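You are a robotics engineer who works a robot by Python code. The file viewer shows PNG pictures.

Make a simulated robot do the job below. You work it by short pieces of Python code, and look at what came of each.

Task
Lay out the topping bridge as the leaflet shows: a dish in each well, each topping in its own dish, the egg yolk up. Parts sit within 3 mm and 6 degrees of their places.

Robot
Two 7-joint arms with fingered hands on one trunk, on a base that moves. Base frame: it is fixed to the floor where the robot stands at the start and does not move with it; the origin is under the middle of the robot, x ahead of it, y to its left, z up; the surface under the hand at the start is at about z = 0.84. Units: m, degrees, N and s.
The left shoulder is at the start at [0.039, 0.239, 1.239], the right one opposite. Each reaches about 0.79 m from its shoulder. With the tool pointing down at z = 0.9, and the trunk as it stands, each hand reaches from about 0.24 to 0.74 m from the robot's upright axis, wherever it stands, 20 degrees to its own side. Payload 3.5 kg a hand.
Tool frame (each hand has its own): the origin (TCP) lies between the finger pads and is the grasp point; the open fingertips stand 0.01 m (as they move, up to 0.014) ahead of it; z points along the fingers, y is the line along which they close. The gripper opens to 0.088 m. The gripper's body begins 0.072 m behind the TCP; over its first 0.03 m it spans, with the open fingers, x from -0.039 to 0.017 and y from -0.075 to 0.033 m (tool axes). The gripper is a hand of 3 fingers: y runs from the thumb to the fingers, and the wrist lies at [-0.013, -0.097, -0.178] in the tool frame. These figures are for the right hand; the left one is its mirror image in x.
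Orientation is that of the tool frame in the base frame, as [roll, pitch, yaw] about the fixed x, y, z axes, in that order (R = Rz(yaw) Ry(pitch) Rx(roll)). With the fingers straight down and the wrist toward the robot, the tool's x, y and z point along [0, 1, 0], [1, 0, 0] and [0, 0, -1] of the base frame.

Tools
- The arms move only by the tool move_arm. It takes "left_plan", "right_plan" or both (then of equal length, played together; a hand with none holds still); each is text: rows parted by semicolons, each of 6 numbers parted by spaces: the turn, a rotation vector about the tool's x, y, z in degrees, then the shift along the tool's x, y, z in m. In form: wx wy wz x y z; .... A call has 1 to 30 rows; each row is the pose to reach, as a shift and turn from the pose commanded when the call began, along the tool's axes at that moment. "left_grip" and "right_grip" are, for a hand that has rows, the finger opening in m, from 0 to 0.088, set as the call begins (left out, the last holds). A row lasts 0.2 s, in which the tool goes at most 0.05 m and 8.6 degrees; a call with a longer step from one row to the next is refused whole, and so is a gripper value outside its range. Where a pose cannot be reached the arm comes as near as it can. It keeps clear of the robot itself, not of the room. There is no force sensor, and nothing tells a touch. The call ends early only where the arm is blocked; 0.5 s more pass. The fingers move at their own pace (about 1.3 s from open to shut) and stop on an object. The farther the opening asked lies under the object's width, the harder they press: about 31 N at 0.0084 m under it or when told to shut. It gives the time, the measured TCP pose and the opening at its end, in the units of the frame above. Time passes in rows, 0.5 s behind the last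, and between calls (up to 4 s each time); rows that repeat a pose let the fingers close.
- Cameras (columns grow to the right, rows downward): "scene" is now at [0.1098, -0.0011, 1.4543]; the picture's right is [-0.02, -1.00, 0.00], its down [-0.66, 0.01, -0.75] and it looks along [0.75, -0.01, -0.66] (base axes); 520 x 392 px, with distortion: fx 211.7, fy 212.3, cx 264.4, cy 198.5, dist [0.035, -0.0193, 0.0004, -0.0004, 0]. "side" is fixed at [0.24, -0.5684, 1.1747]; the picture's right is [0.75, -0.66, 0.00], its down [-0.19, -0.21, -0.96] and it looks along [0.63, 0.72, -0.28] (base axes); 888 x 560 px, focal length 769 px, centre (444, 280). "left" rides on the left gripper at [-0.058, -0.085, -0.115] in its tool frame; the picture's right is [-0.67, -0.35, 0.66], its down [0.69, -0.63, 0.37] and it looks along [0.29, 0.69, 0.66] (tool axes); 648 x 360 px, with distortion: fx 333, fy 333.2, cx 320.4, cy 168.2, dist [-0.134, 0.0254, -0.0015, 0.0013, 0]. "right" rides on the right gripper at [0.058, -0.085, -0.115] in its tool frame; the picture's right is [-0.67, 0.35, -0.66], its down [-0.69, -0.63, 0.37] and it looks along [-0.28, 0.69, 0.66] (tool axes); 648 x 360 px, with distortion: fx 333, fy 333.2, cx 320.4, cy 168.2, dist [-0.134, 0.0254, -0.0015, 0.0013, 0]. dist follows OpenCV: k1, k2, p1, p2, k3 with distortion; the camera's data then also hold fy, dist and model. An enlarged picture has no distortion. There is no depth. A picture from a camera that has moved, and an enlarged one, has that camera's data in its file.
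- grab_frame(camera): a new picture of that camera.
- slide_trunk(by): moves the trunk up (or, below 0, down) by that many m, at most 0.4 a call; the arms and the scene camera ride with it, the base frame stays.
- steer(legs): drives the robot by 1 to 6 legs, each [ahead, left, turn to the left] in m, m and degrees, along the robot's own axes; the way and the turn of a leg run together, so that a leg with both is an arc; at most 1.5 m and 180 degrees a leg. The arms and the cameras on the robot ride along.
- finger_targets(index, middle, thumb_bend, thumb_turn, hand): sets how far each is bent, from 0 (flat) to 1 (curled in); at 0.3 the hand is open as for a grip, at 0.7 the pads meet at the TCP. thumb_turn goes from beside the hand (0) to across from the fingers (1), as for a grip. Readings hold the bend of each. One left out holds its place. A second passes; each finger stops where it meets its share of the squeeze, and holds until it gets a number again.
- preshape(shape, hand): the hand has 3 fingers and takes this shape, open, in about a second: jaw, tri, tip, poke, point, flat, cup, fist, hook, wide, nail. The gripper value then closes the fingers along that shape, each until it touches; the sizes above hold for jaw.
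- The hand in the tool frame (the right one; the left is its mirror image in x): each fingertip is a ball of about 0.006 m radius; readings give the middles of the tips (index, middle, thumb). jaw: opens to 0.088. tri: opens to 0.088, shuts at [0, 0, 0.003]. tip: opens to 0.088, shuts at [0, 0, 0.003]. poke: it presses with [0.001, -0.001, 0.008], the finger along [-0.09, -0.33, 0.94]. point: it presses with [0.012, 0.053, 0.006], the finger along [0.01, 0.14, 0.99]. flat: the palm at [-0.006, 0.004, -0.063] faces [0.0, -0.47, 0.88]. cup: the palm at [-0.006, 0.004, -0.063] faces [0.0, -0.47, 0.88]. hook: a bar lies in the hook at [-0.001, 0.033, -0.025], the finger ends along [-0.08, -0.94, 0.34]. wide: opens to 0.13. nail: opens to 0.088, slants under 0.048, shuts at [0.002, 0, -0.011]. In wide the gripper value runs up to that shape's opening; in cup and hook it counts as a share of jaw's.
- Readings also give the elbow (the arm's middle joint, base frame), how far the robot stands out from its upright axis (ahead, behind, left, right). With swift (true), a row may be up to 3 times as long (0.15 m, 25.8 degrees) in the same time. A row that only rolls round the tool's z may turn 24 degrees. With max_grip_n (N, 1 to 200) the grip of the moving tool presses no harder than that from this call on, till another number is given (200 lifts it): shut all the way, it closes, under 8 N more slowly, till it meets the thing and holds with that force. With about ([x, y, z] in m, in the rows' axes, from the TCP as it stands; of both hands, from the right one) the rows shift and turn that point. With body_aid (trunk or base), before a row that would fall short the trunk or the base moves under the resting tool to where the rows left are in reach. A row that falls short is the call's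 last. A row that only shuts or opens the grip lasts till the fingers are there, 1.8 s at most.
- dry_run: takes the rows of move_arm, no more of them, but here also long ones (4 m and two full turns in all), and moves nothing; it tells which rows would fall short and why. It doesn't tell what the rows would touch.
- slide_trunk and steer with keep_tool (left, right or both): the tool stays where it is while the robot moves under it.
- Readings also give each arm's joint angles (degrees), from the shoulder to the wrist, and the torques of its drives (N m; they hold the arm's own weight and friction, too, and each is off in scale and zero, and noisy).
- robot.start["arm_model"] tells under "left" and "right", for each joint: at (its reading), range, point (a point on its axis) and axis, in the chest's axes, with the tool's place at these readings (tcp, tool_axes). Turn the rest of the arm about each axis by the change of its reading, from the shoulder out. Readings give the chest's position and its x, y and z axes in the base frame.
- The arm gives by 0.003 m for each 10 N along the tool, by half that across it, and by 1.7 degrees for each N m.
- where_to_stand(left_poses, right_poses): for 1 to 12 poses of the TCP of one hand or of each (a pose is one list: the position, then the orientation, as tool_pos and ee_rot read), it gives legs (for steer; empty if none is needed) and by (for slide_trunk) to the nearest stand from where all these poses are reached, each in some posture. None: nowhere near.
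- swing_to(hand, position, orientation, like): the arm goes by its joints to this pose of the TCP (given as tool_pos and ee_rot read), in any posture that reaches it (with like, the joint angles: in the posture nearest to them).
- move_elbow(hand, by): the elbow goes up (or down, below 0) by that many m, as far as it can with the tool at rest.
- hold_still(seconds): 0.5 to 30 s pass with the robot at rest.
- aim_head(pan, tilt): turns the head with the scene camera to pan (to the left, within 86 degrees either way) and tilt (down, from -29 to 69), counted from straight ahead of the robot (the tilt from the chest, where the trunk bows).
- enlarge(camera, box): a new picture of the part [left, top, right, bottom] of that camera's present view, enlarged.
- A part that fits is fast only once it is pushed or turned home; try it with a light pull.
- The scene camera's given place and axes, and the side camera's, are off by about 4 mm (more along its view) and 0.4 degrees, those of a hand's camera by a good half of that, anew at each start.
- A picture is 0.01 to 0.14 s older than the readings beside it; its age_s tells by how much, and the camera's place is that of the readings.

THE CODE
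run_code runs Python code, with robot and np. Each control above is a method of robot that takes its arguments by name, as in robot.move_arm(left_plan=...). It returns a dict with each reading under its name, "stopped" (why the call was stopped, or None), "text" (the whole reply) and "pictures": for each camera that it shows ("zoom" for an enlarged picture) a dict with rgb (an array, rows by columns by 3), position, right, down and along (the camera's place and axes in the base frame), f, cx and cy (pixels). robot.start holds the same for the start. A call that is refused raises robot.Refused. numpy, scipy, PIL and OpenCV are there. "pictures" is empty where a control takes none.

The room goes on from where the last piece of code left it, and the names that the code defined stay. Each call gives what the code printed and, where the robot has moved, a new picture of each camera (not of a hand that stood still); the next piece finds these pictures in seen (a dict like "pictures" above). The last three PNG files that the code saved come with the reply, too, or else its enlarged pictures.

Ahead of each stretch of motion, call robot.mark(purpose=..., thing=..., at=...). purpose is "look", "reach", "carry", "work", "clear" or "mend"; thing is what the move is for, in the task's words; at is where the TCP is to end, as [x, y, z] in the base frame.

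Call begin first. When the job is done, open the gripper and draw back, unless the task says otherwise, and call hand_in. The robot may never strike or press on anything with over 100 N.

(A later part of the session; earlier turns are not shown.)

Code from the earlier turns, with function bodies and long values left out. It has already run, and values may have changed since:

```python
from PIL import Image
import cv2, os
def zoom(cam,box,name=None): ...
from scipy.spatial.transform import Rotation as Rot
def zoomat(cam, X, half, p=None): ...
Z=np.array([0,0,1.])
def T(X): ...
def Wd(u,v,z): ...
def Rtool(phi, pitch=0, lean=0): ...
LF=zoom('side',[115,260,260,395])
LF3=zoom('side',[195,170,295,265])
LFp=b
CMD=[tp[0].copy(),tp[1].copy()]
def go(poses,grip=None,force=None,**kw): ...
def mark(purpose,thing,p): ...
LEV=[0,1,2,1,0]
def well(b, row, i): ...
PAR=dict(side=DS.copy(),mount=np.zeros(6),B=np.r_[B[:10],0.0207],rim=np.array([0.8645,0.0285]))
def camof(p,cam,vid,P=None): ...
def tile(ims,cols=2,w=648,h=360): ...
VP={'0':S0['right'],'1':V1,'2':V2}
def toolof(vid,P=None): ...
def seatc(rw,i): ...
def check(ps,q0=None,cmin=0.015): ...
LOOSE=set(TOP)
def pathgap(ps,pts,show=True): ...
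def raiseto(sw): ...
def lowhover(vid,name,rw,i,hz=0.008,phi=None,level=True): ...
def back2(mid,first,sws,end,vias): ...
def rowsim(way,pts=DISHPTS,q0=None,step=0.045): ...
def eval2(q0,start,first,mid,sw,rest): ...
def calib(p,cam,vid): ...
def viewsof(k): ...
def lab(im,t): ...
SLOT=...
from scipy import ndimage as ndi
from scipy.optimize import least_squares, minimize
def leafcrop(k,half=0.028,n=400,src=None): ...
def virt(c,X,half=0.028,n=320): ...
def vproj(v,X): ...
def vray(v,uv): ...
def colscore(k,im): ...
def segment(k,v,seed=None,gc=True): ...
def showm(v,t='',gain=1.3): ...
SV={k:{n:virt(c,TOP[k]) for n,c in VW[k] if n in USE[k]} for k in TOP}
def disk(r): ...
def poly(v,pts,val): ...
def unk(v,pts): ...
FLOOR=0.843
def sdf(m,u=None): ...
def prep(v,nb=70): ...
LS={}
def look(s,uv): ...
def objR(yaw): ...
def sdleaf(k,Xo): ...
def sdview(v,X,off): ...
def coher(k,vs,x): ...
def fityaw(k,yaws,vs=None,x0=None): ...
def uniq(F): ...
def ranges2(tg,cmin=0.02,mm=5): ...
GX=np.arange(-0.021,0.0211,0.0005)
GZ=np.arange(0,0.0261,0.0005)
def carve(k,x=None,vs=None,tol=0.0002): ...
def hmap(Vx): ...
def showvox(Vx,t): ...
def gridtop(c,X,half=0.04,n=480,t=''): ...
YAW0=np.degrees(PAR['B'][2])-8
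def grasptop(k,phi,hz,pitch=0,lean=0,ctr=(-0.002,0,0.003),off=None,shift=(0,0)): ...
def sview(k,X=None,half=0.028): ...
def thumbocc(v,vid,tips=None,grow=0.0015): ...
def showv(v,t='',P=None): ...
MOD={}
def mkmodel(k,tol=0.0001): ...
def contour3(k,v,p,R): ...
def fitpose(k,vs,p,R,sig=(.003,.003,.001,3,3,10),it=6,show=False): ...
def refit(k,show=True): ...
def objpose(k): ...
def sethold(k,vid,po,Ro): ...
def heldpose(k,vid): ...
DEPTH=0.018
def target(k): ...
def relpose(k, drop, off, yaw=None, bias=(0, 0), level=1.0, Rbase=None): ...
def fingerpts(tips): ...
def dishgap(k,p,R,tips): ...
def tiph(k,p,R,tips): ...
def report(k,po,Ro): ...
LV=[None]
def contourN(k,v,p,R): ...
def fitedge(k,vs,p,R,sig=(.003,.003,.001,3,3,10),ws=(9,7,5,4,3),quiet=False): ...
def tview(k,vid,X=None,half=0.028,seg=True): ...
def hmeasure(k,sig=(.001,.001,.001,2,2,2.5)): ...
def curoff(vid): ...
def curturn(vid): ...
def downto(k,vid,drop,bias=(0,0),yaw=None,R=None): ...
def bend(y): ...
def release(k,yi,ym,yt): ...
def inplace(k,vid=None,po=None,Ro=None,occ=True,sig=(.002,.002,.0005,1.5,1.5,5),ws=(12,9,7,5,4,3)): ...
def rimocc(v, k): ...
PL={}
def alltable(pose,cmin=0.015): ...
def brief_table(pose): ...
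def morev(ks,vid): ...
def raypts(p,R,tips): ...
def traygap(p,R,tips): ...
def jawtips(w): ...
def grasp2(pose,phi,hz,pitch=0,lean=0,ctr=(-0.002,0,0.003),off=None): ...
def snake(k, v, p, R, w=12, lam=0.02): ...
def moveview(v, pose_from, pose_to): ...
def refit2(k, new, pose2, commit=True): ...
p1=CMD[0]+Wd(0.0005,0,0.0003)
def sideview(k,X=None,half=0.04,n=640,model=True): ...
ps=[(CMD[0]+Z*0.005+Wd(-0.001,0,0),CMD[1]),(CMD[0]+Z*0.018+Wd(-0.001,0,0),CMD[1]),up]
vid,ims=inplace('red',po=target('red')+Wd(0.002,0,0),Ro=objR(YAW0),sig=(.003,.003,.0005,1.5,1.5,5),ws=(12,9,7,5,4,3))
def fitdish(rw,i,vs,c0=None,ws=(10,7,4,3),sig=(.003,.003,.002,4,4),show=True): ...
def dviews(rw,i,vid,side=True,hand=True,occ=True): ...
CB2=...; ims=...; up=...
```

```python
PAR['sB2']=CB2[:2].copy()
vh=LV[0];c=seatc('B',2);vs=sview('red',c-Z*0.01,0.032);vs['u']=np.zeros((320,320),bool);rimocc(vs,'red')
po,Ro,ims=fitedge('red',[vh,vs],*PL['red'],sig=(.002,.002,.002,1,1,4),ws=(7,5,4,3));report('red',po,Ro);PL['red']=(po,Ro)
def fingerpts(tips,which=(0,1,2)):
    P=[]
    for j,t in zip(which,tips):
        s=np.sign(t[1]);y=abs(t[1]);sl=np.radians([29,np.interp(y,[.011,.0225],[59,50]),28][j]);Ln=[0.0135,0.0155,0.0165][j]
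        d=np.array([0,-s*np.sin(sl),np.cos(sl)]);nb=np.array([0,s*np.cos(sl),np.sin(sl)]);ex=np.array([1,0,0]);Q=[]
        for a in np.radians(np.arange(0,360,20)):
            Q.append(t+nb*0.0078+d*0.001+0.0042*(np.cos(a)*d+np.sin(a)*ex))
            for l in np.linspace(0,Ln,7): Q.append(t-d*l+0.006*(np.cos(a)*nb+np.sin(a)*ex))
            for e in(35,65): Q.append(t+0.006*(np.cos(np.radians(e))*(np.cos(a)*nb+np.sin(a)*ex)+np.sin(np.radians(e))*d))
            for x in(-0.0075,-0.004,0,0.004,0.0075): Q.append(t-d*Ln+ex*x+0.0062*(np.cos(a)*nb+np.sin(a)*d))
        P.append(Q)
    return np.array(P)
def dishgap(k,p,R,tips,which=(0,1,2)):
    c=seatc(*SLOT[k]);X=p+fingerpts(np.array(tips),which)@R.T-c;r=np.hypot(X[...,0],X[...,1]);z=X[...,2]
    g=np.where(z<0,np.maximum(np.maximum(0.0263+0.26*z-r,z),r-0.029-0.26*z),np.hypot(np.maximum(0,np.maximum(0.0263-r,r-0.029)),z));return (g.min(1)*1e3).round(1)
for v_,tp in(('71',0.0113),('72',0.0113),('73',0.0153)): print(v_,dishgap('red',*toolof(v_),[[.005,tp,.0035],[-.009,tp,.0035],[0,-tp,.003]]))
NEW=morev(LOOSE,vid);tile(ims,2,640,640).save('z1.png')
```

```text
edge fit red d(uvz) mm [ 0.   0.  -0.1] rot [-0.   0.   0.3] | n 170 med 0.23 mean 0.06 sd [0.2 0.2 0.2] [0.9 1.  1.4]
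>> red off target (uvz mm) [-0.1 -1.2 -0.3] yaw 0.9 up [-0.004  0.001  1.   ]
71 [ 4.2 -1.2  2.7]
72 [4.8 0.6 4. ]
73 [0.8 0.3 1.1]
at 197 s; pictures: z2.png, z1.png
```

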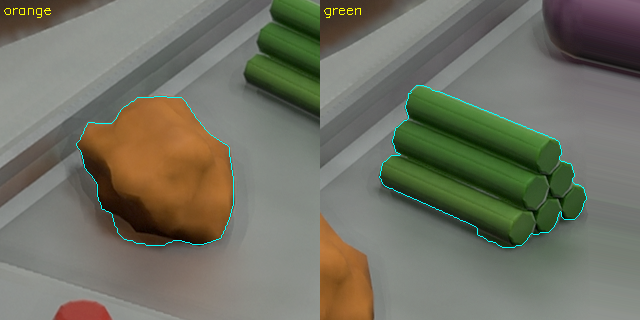

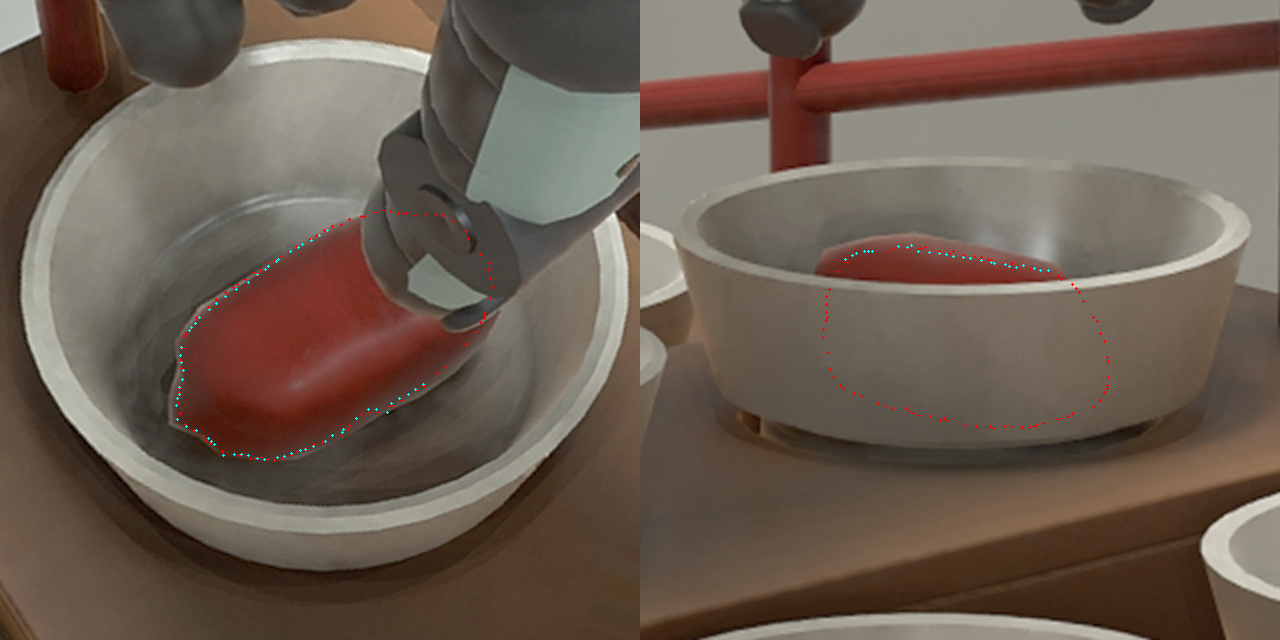

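```python
vo=NEW['orange'];poly(vo,[(95,197),(112,212),(130,222),(160,236),(182,241),(200,246),(200,260),(90,260)],0);prep(vo);SV['orange'][vid]=vo
vg=NEW['green'];poly(vg,[(150,224),(195,245),(195,260),(150,260)],0);prep(vg);SV['green'][vid]=vg
F=uniq(fityaw('orange',(-135,-122,-110,45,57,70)));print([(round(float(c),1),round(float(x[2]),1),(x[3:]*1e3).round(1).tolist()) for c,x in F[:2]])
tile([showv(v,n) for n,v in SV['orange'].items()],4,400,400).save('z1.png')
ims=[cv2.resize(np.clip(leafcrop('orange',0.022)*1.4,0,255).astype(np.uint8),(425,425))]
for c,x in (F[0],[f for f in F if abs(f[1][2]-57)<20][0]):
    Vx=carve('orange',x,tol=0.0002);G=np.stack(np.meshgrid(GX,GX,GZ,indexing='ij'),-1).reshape(-1,3);X=np.r_[x[:2],FLOOR]+G@objR(x[2]).T;ok=np.ones(len(G),bool)
    for v,o in zip(SV['orange'].values(),x[3:].reshape(-1,2)): ok&=sdview(v,X,o)<0.0001
    H=ok.reshape(85,85,-1);h=hmap(H[:,:,:38])[::-1,::-1];im=cv2.applyColorMap(np.nan_to_num(h/0.025*255).clip(0,255).astype(np.uint8),cv2.COLORMAP_TURBO)[...,::-1].copy();im[np.isnan(h)]=0;im=cv2.resize(im,(425,425),interpolation=cv2.INTER_NEAREST)
    P=LS['orange'][1];cv2.polylines(im,[np.round(np.c_[212-P[:,1]*1e4,212-P[:,0]*1e4]).astype(np.int32)],True,(255,255,255),1);ims.append(lab(im,'%.0f'%x[2]))
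tile(ims,3,425,425).save('z2.png')
```

```text
[(4.1, -123.7, [-0.1, -0.2, 0.0, -0.1, -0.3, -0.0, -0.0, 0.0, -0.2, -0.2, 0.6, -0.3, -0.1, 1.4, 0.0, -0.1]), (5.9, 56.1, [-0.2, -0.3, 0.1, -0.1, -0.3, -0.0, 0.1, -0.0, -0.2, -0.2, 0.7, -0.3, -0.1, 1.4, -0.0, -0.1])]
Traceback (most recent call last):
  File "code172", line 9, in <module>
    H=ok.reshape(85,85,-1);h=hmap(H[:,:,:38])[::-1,::-1];im=cv2.applyColorMap(np.nan_to_num(h/0.025*255).clip(0,255).astype(np.uint8),cv2.COLORMAP_TURBO)[...,::-1].copy();im[np.isnan(h)]=0;im=cv2.resize(im,(425,425),interpolation=cv2.INTER_NEAREST)
                             ~~~~^^^^^^^^^^^^
  File "code134", line 9, in hmap
    def hmap(Vx): return np.where(Vx.any(2),GZ[(Vx*np.arange(len(GZ))).max(2)],np.nan)
                                                ~~^~~~~~~~~~~~~~~~~~~
ValueError: operands could not be broadcast together with shapes (85,85,38) (53,)
at 197 s; pictures: z1.png
```

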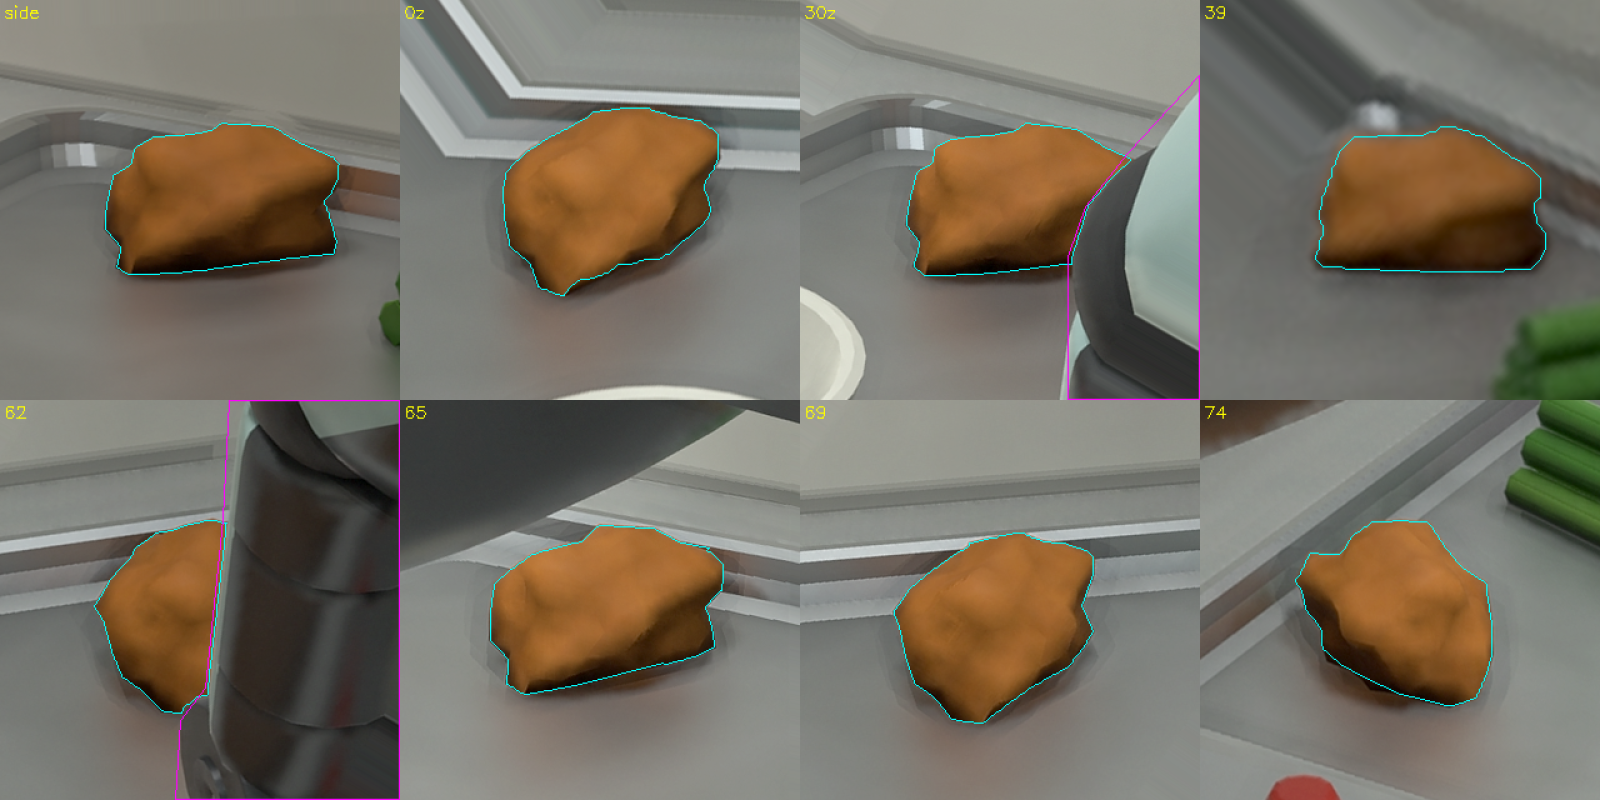

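```python
def hmap(Vx): return np.where(Vx.any(2),GZ[(Vx*np.arange(Vx.shape[2])).max(2)],np.nan)
def hullcmp(k,xs,zmax=38):
    ims=[cv2.resize(np.clip(leafcrop(k,0.02125)*1.4,0,255).astype(np.uint8),(425,425))]
    for x in xs:
        G=np.stack(np.meshgrid(GX,GX,GZ,indexing='ij'),-1).reshape(-1,3);X=np.r_[x[:2],FLOOR]+G@objR(x[2]).T;ok=np.ones(len(G),bool)
        for v,o in zip(SV[k].values(),x[3:].reshape(-1,2)): ok&=sdview(v,X,o)<0.0001
        H=ok.reshape(85,85,-1);h=hmap(H[:,:,:zmax])[::-1,::-1];im=cv2.applyColorMap(np.nan_to_num(h/0.025*255).clip(0,255).astype(np.uint8),cv2.COLORMAP_TURBO)[...,::-1].copy();im[np.isnan(h)]=0;im=cv2.resize(im,(425,425),interpolation=cv2.INTER_NEAREST)
        P=LS[k][1];cv2.polylines(im,[np.round(np.c_[212-P[:,1]*1e4,212-P[:,0]*1e4]).astype(np.int32)],True,(255,255,255),1);ims.append(lab(im,'%.0f'%x[2]))
    return ims
ims=hullcmp('orange',[F[0][1],F[1][1]])
FY=uniq(fityaw('yellow',(-115,65)));ims+=hullcmp('yellow',[FY[0][1],FY[1][1]],44)
tile(ims,3,425,425).save('z2.png')
print([ (k,type(v)) for k,v in dict(LF=LF,LF3=LF3,LFp=LFp).items()])
```

```text
[('LF', <class 'dict'>), ('LF3', <class 'dict'>), ('LFp', <class 'dict'>)]
at 197 s; pictures: z2.png
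```

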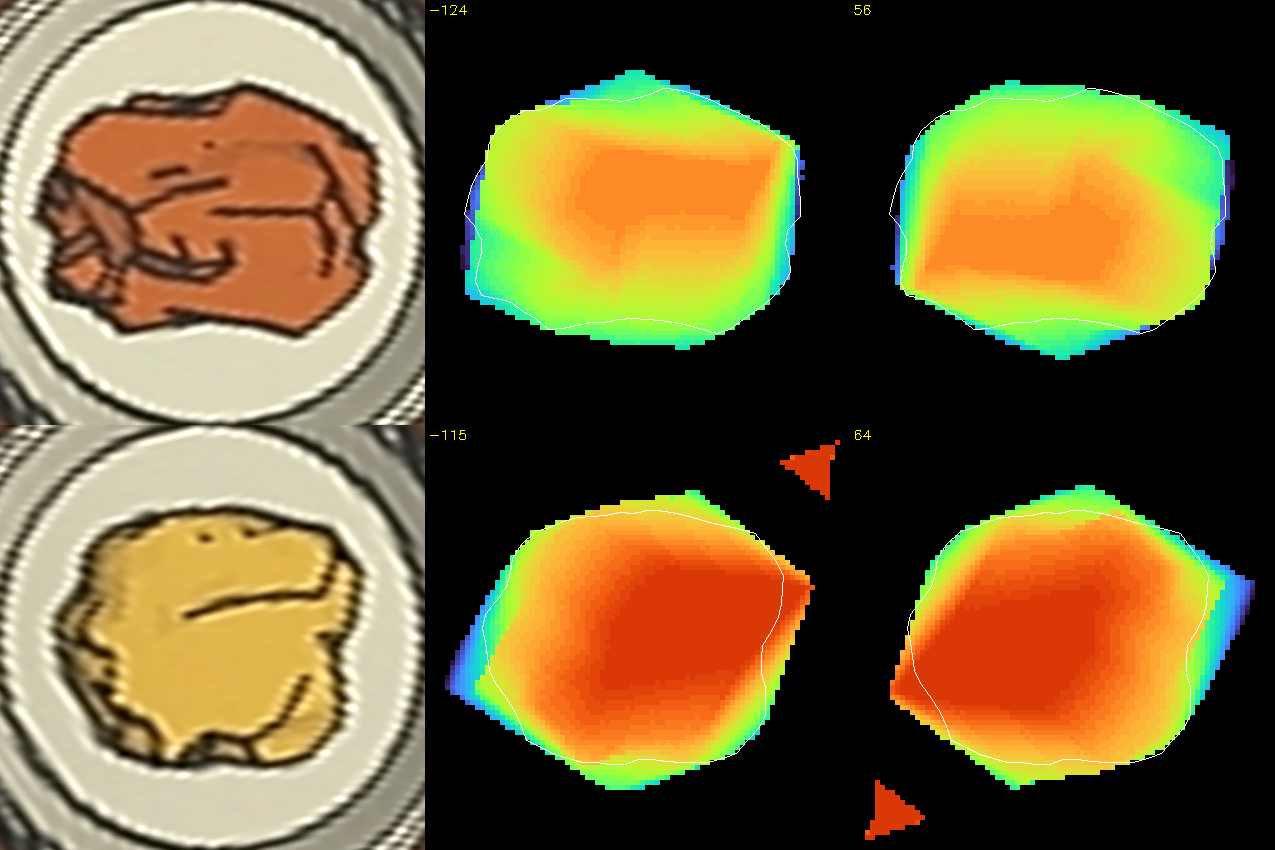

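```python
za=zoom('side',[205,175,290,250]);zb=zoom('side',[240,143,312,162]);zc=zoom('side',[50,235,140,335])
print({k:(v['rgb'].shape if isinstance(v,dict) and 'rgb' in v else list(v.keys())[:12]) for k,v in dict(LF=LF,LF3=LF3,LFp=LFp).items()})
Image.fromarray(za['rgb']).resize((1500,1320),Image.BICUBIC).save('z1.png');Image.fromarray(zb['rgb']).resize((1776,470),Image.BICUBIC).save('z2.png');Image.fromarray(zc['rgb']).resize((1200,1330),Image.BICUBIC).save('z3.png')
```

```text
{'LF': (560, 888, 3), 'LF3': (560, 888, 3), 'LFp': (560, 888, 3)}
at 197 s; pictures: z1.png, z2.png, z3.png
```

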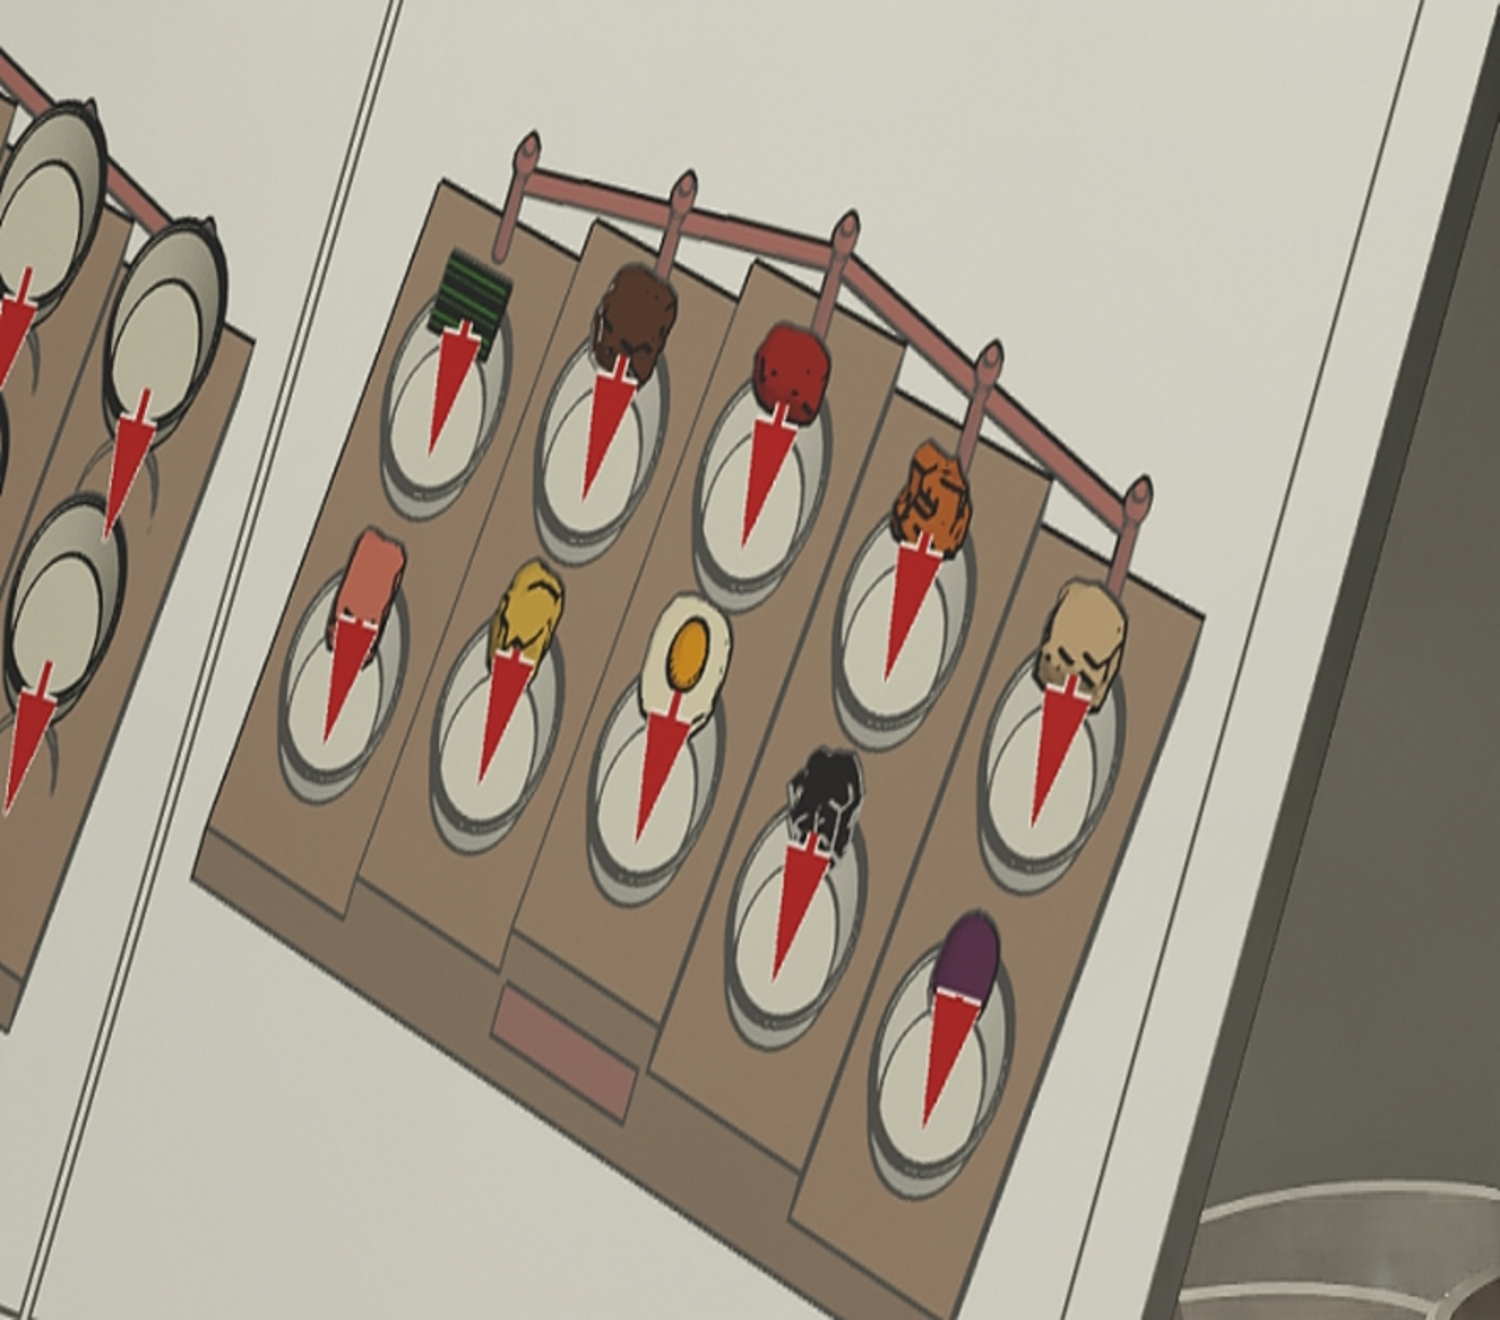

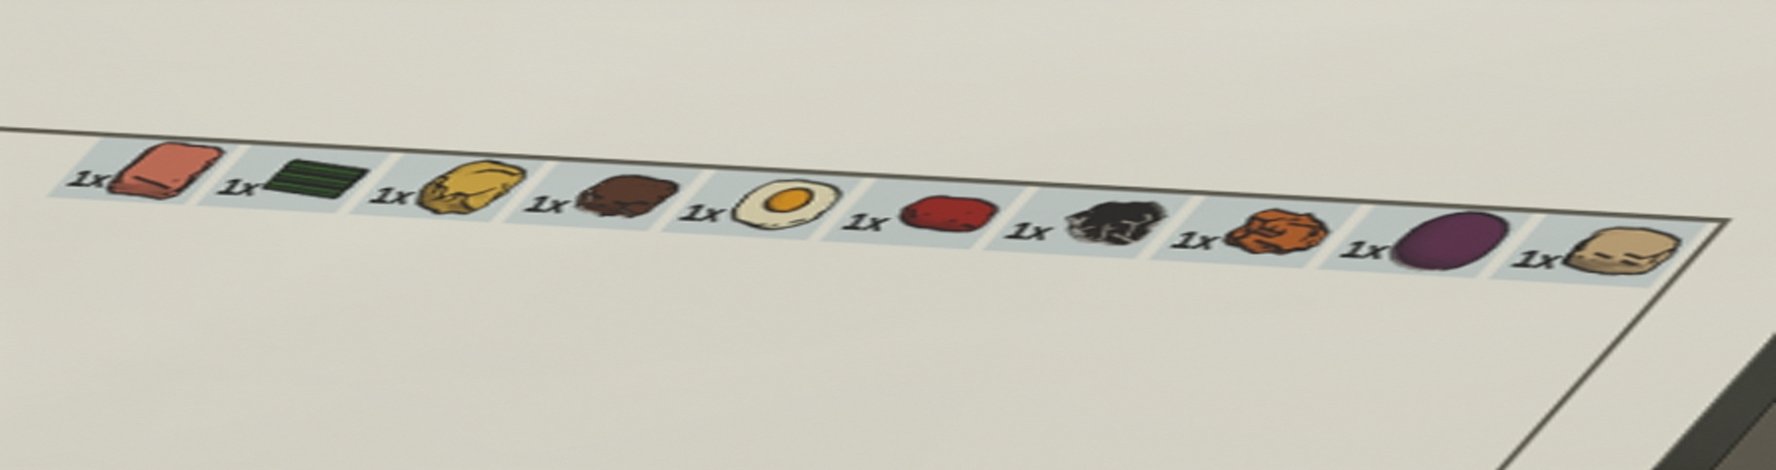

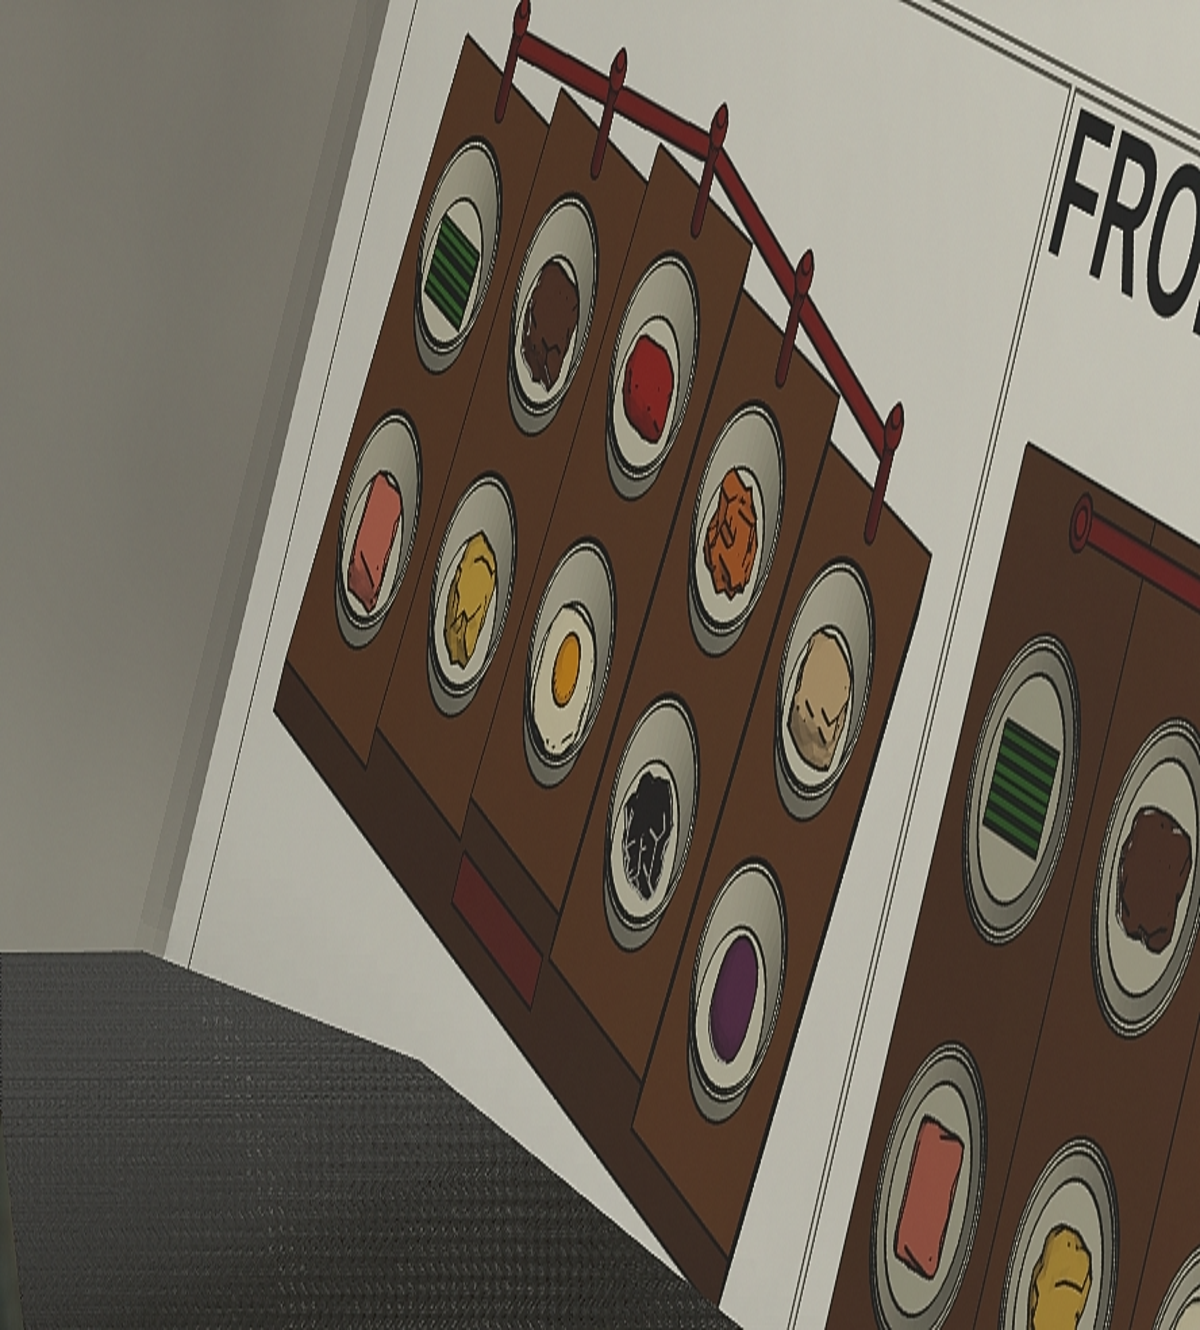

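```python
zt=zoom('side',[115,262,255,390]);Image.fromarray(zt['rgb']).save('z1.png');print(zt['rgb'].shape,zt['f'],zt['cx'],zt['cy'],zt.get('fy'))
zc=zoom('side',[40,232,160,332]);print(zc['rgb'].shape,zc['f'],zc.get('fy'))
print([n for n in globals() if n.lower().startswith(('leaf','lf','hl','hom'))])
```

```text
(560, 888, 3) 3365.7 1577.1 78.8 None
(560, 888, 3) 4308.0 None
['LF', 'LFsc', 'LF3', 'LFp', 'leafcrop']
at 197 s; pictures: z1.png
```

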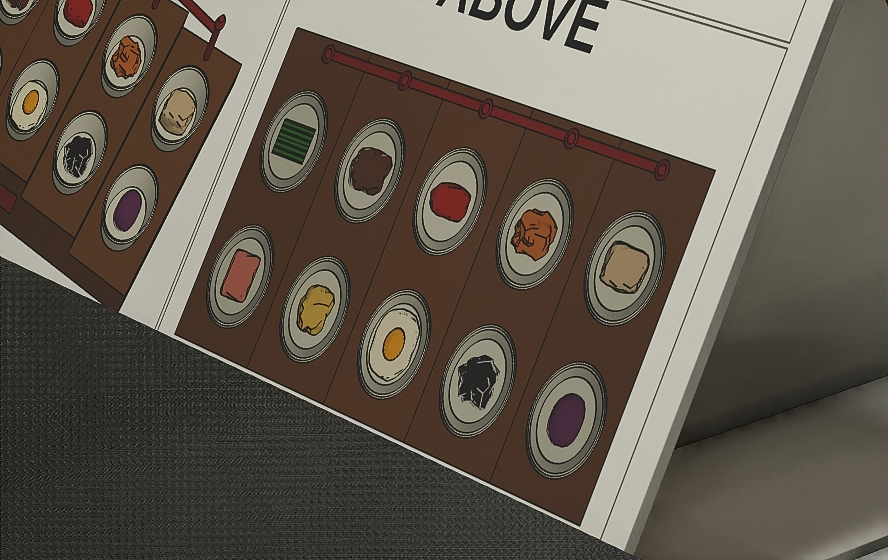

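```python
src=np.array([[296,28],[715,170],[582,525],[175,333]],float);dst=np.array([[0,0],[390,0],[390,180],[0,180]],float)
def nrm(p,uv): return (uv-[p['cx'],p['cy']])/p['f']
Hm=cv2.getPerspectiveTransform(dst.astype(np.float32),nrm(zt,src).astype(np.float32))
def rectleaf(p,x0,x1,y0,y1,s=4):
    X,Y=np.meshgrid(np.arange(x0,x1,1/s),np.arange(y0,y1,1/s));q=np.stack([X,Y,0*X+1],-1)@Hm.T;q=q[...,:2]/q[...,2:]*p['f']+[p['cx'],p['cy']]
    return cv2.remap(p['rgb'],q[...,0].astype(np.float32),q[...,1].astype(np.float32),cv2.INTER_CUBIC)
zc=zoom('side',[45,235,150,328]);print(zc['f'])
RL=rectleaf(zc,-440,-20,-50,200,4.5);Image.fromarray(np.clip(RL*1.5,0,255).astype(np.uint8)).save('z1.png')
```

```text
4632.3
at 197 s; pictures: z1.png
```

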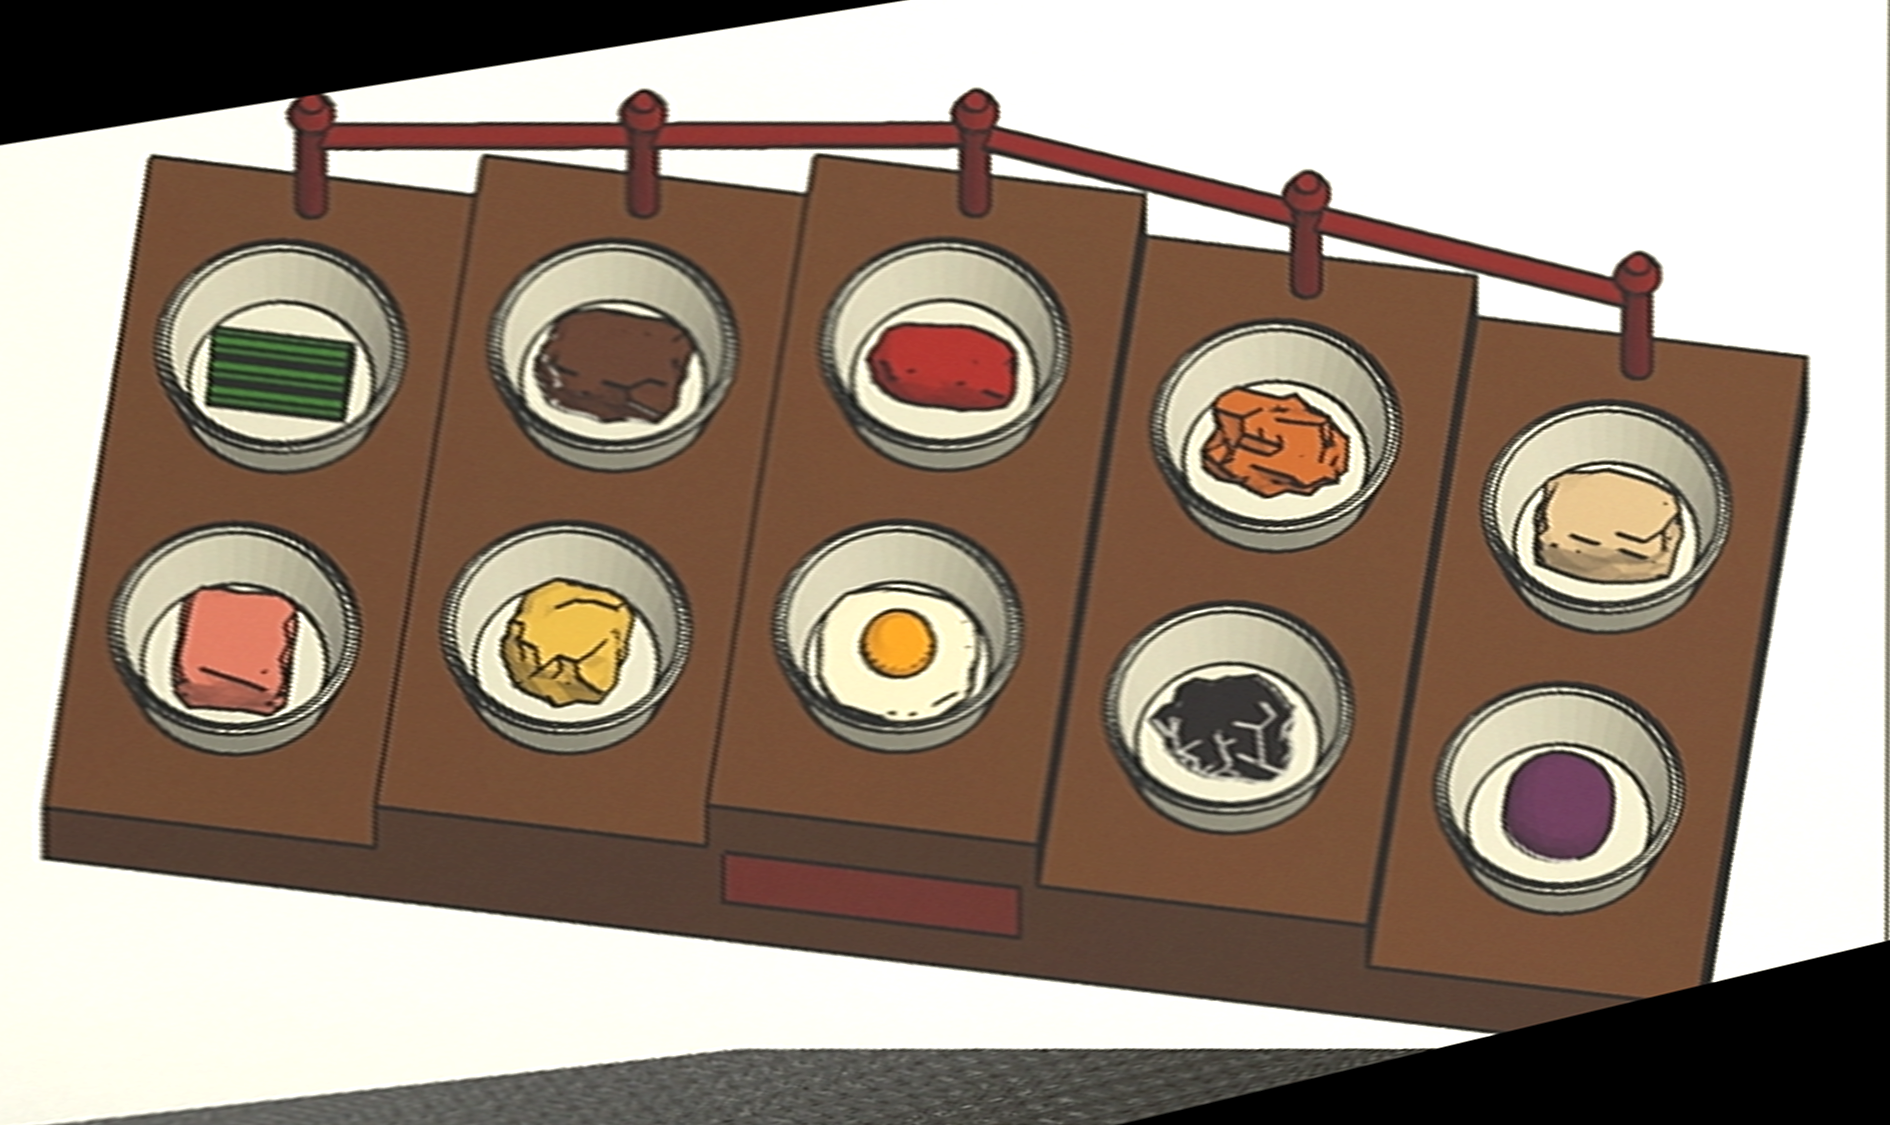

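```python
C0={'green':(281,347),'brown':(613,347),'red':(945,346),'orange':(1277,427),'beige':(1608,508),'pink':(235,629),'yellow':(567,628),'egg':(899,627),'black':(1230,708),'purple':(1561,789)}
# refine with the inner floor circles (dark thin ellipse, R=21.6 mm at the floor)
gl=cv2.GaussianBlur(RL[...,1].astype(np.float32),(0,0),1.0)
X3=np.array([[0.078*(SLOT[k][0]=='B'),-0.078*SLOT[k][1],0.018*LEV[SLOT[k][1]],1] for k in C0]);Pc=np.linalg.lstsq(X3,np.array(list(C0.values()),float),rcond=None)[0]
print(Pc.round(1),(X3@Pc-np.array(list(C0.values()))).round(1).tolist())
r_,d_=Pc[:3,0],Pc[:3,1];print(np.linalg.norm(r_),np.linalg.norm(d_),r_@d_/np.linalg.norm(r_)/np.linalg.norm(d_));al=np.cross(r_,d_);al/=np.linalg.norm(al);print(al,np.degrees(np.arcsin(-al[2])),np.degrees(np.arctan2(al[1],al[0])))
rr=np.cross(al,Z);rr/=np.linalg.norm(rr);dd=np.cross(al,rr)
LV2={};ims=[]
for j,k in enumerate(C0):
    Xc=np.array([0,0,0.008]);gg=(np.arange(320)-159.5)/320*0.056;P=Xc+gg[None,:,None]*rr+gg[:,None,None]*dd
    uv=(P+X3[j,:3]-[0,0,DEPTH])@Pc[:3]+Pc[3];im=cv2.remap(RL,uv[...,0].astype(np.float32),uv[...,1].astype(np.float32),cv2.INTER_CUBIC)
    v=dict(rgb=im,ok=np.ones((320,320),bool),position=Xc-al*5,right=rr,down=dd,along=al,f=5*320/0.056,cx=159.5,cy=159.5,X=Xc)
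    f=cv2.GaussianBlur(im.astype(np.float32),(0,0),1.2);s=colscore(k,im)>0.9;dark=f.mean(2)<62
    core=ndi.binary_fill_holes(cv2.morphologyEx((s if k not in('black','green') else dark&(np.hypot(gg[None],gg[:,None])<0.0165)|(s&(k=='green'))).astype(np.uint8),cv2.MORPH_CLOSE,disk(8)));lb,n=ndi.label(cv2.morphologyEx(core.astype(np.uint8),cv2.MORPH_OPEN,disk(4)));core=lb==lb[160,160]
    m=ndi.binary_fill_holes(core|(dark&ndi.binary_dilation(core,iterations=9)));m=cv2.morphologyEx(m.astype(np.uint8),cv2.MORPH_OPEN,disk(4))>0
    v['m']=sdf(m)<(-2.5 if k!='black' else 1);LV2[k]=v;ims.append(showm(v,k))
tile(ims,5,380,380).save('z1.png')
```

```text
[[  594.9 -3605.1]
 [-4251.9  -514.1]
 [   21.8 -2269.8]
 [  234.8   628.7]] [[0.2, 0.5], [0.2, -0.3], [0.3, -0.0], [-0.5, -0.1], [-0.2, -0.1], [-0.2, -0.3], [-0.2, -0.1], [-0.1, 0.2], [0.1, 0.1], [0.4, 0.1]]
4293.390111829062 4291.0872995200625 -0.00044534427127369337
[ 0.52446661  0.06902024 -0.84862888] 58.06285072249714 7.497089459420275
at 197 s; pictures: z1.png
```

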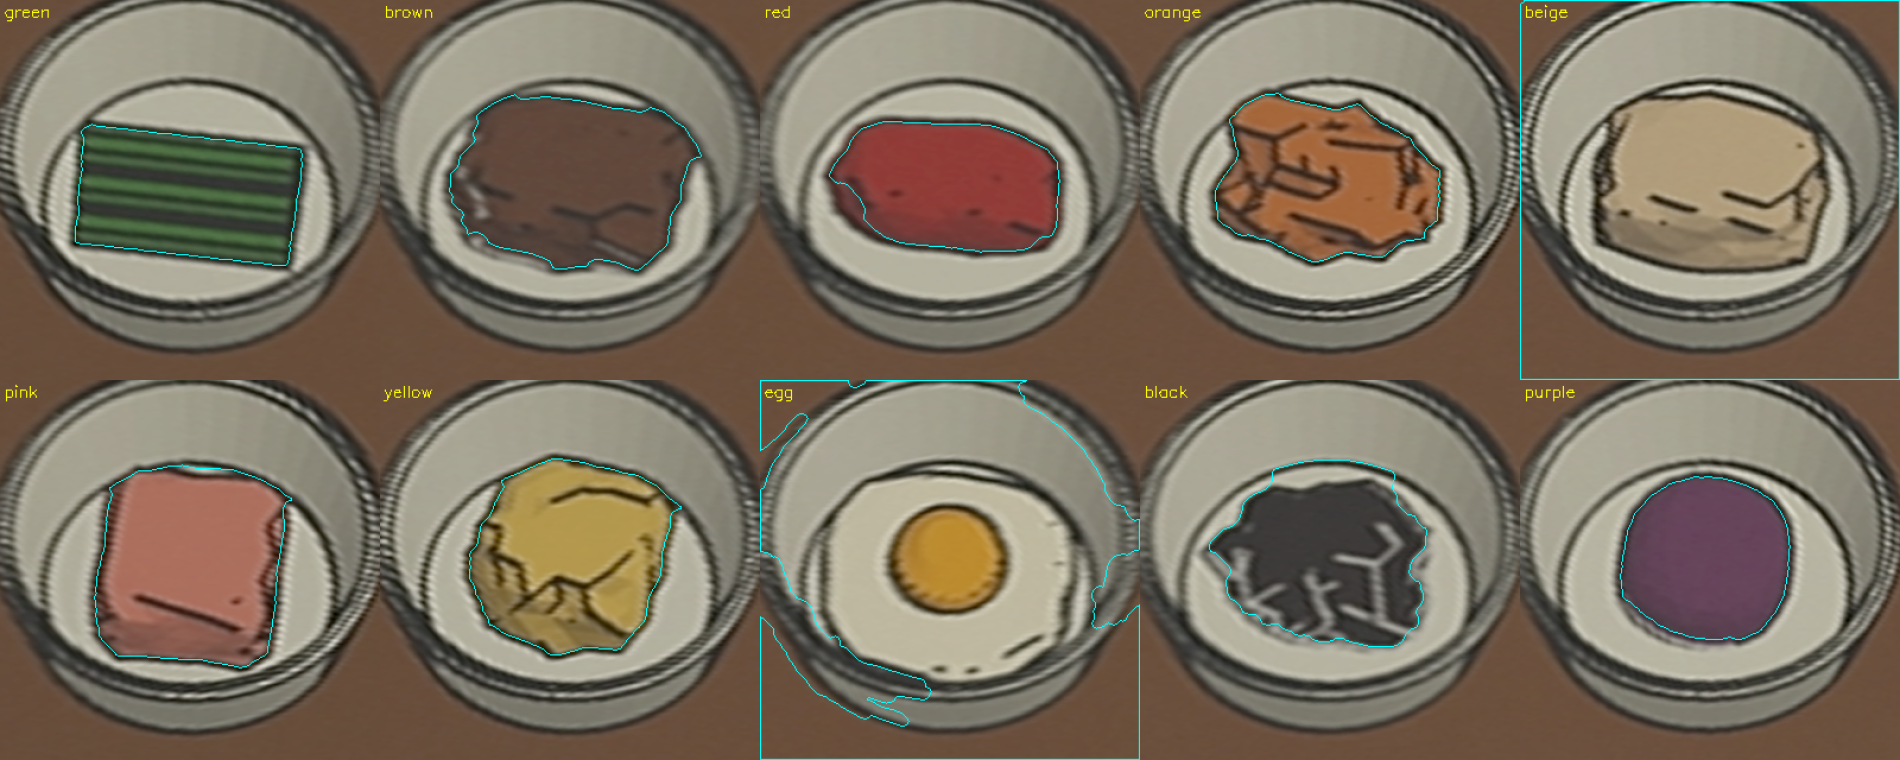

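```python
def rods(r,Lh,pitch=None):
    s=pitch or 2*r;C=[(-s,r),(0,r),(s,r),(-s/2,r+s*0.866),(s/2,r+s*0.866),(0,r+s*1.732)];a=np.radians(np.arange(0,360,12));b=np.linspace(-Lh,Lh,66)
    return np.array([[c[0]+r*np.cos(t),bb,c[1]+r*np.sin(t)] for c in C for t in a for bb in b])
vsg=[SV['green'][n] for n in SV['green']];print(list(SV['green']))
for r,Lh in((0.0031,0.016),(0.0033,0.016),(0.0035,0.016),(0.0033,0.0165)):
    MOD['green']=rods(r,Lh);pp,RR,ims=fitedge('green',vsg,*objpose('green'),sig=(.003,.003,.003,.2,.2,4),ws=(9,7,5,4,3));print(r,Lh,T(pp).round(4))
MOD['green']=rods(0.0033,0.016);pp,RR,ims=fitedge('green',vsg,*objpose('green'),sig=(.003,.003,.003,.2,.2,4),ws=(9,7,5,4,3))
p2,R2,i2=fitedge('green',[LV2['green']],np.zeros(3),np.eye(3),sig=(.00001,.001,.005,.01,.01,.5),ws=(12,9,7,5,4,3));print(p2)
tile(ims+i2,3,560,560).save('z1.png')
```

```text
['side', '0z', '34z', '39z', '74']
  edge fit green d(uvz) mm [-0.4  0.1  0.5] rot [0.1 0.  0.6] | n 894 med 0.22 mean -0.08 sd [0.1 0.1 0.1] [0.2 0.2 0.3]
0.0031 0.016 [ 1.0005 -0.1324  0.8435]
  edge fit green d(uvz) mm [ 0.2  0.3 -0.2] rot [0.1 0.2 1.2] | n 906 med 0.28 mean 0.10 sd [0.1 0.1 0.1] [0.2 0.2 0.4]
0.0033 0.016 [ 1.0011 -0.1321  0.8428]
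  edge fit green d(uvz) mm [ 0.6  0.5 -0.8] rot [0.  0.1 1.9] | n 892 med 0.36 mean 0.28 sd [0.2 0.1 0.1] [0.2 0.2 0.4]
0.0035 0.016 [ 1.0015 -0.132   0.8422]
  edge fit green d(uvz) mm [ 0.6  0.4 -0.3] rot [0.1 0.2 1.6] | n 899 med 0.30 mean 0.14 sd [0.2 0.1 0.1] [0.2 0.2 0.4]
0.0033 0.0165 [ 1.0015 -0.1321  0.8427]
  edge fit green d(uvz) mm [ 0.2  0.3 -0.2] rot [0.1 0.2 1.2] | n 906 med 0.28 mean 0.10 sd [0.1 0.1 0.1] [0.2 0.2 0.4]
  edge fit green d(uvz) mm [0.  0.1 2.1] rot [-0. -0.  0.] | n 195 med 0.10 mean 0.03 sd [0.  0.1 0.1] [0.  0.  0.4]
[-0.00000001  0.00013366  0.00211574]
at 197 s; pictures: z1.png
```

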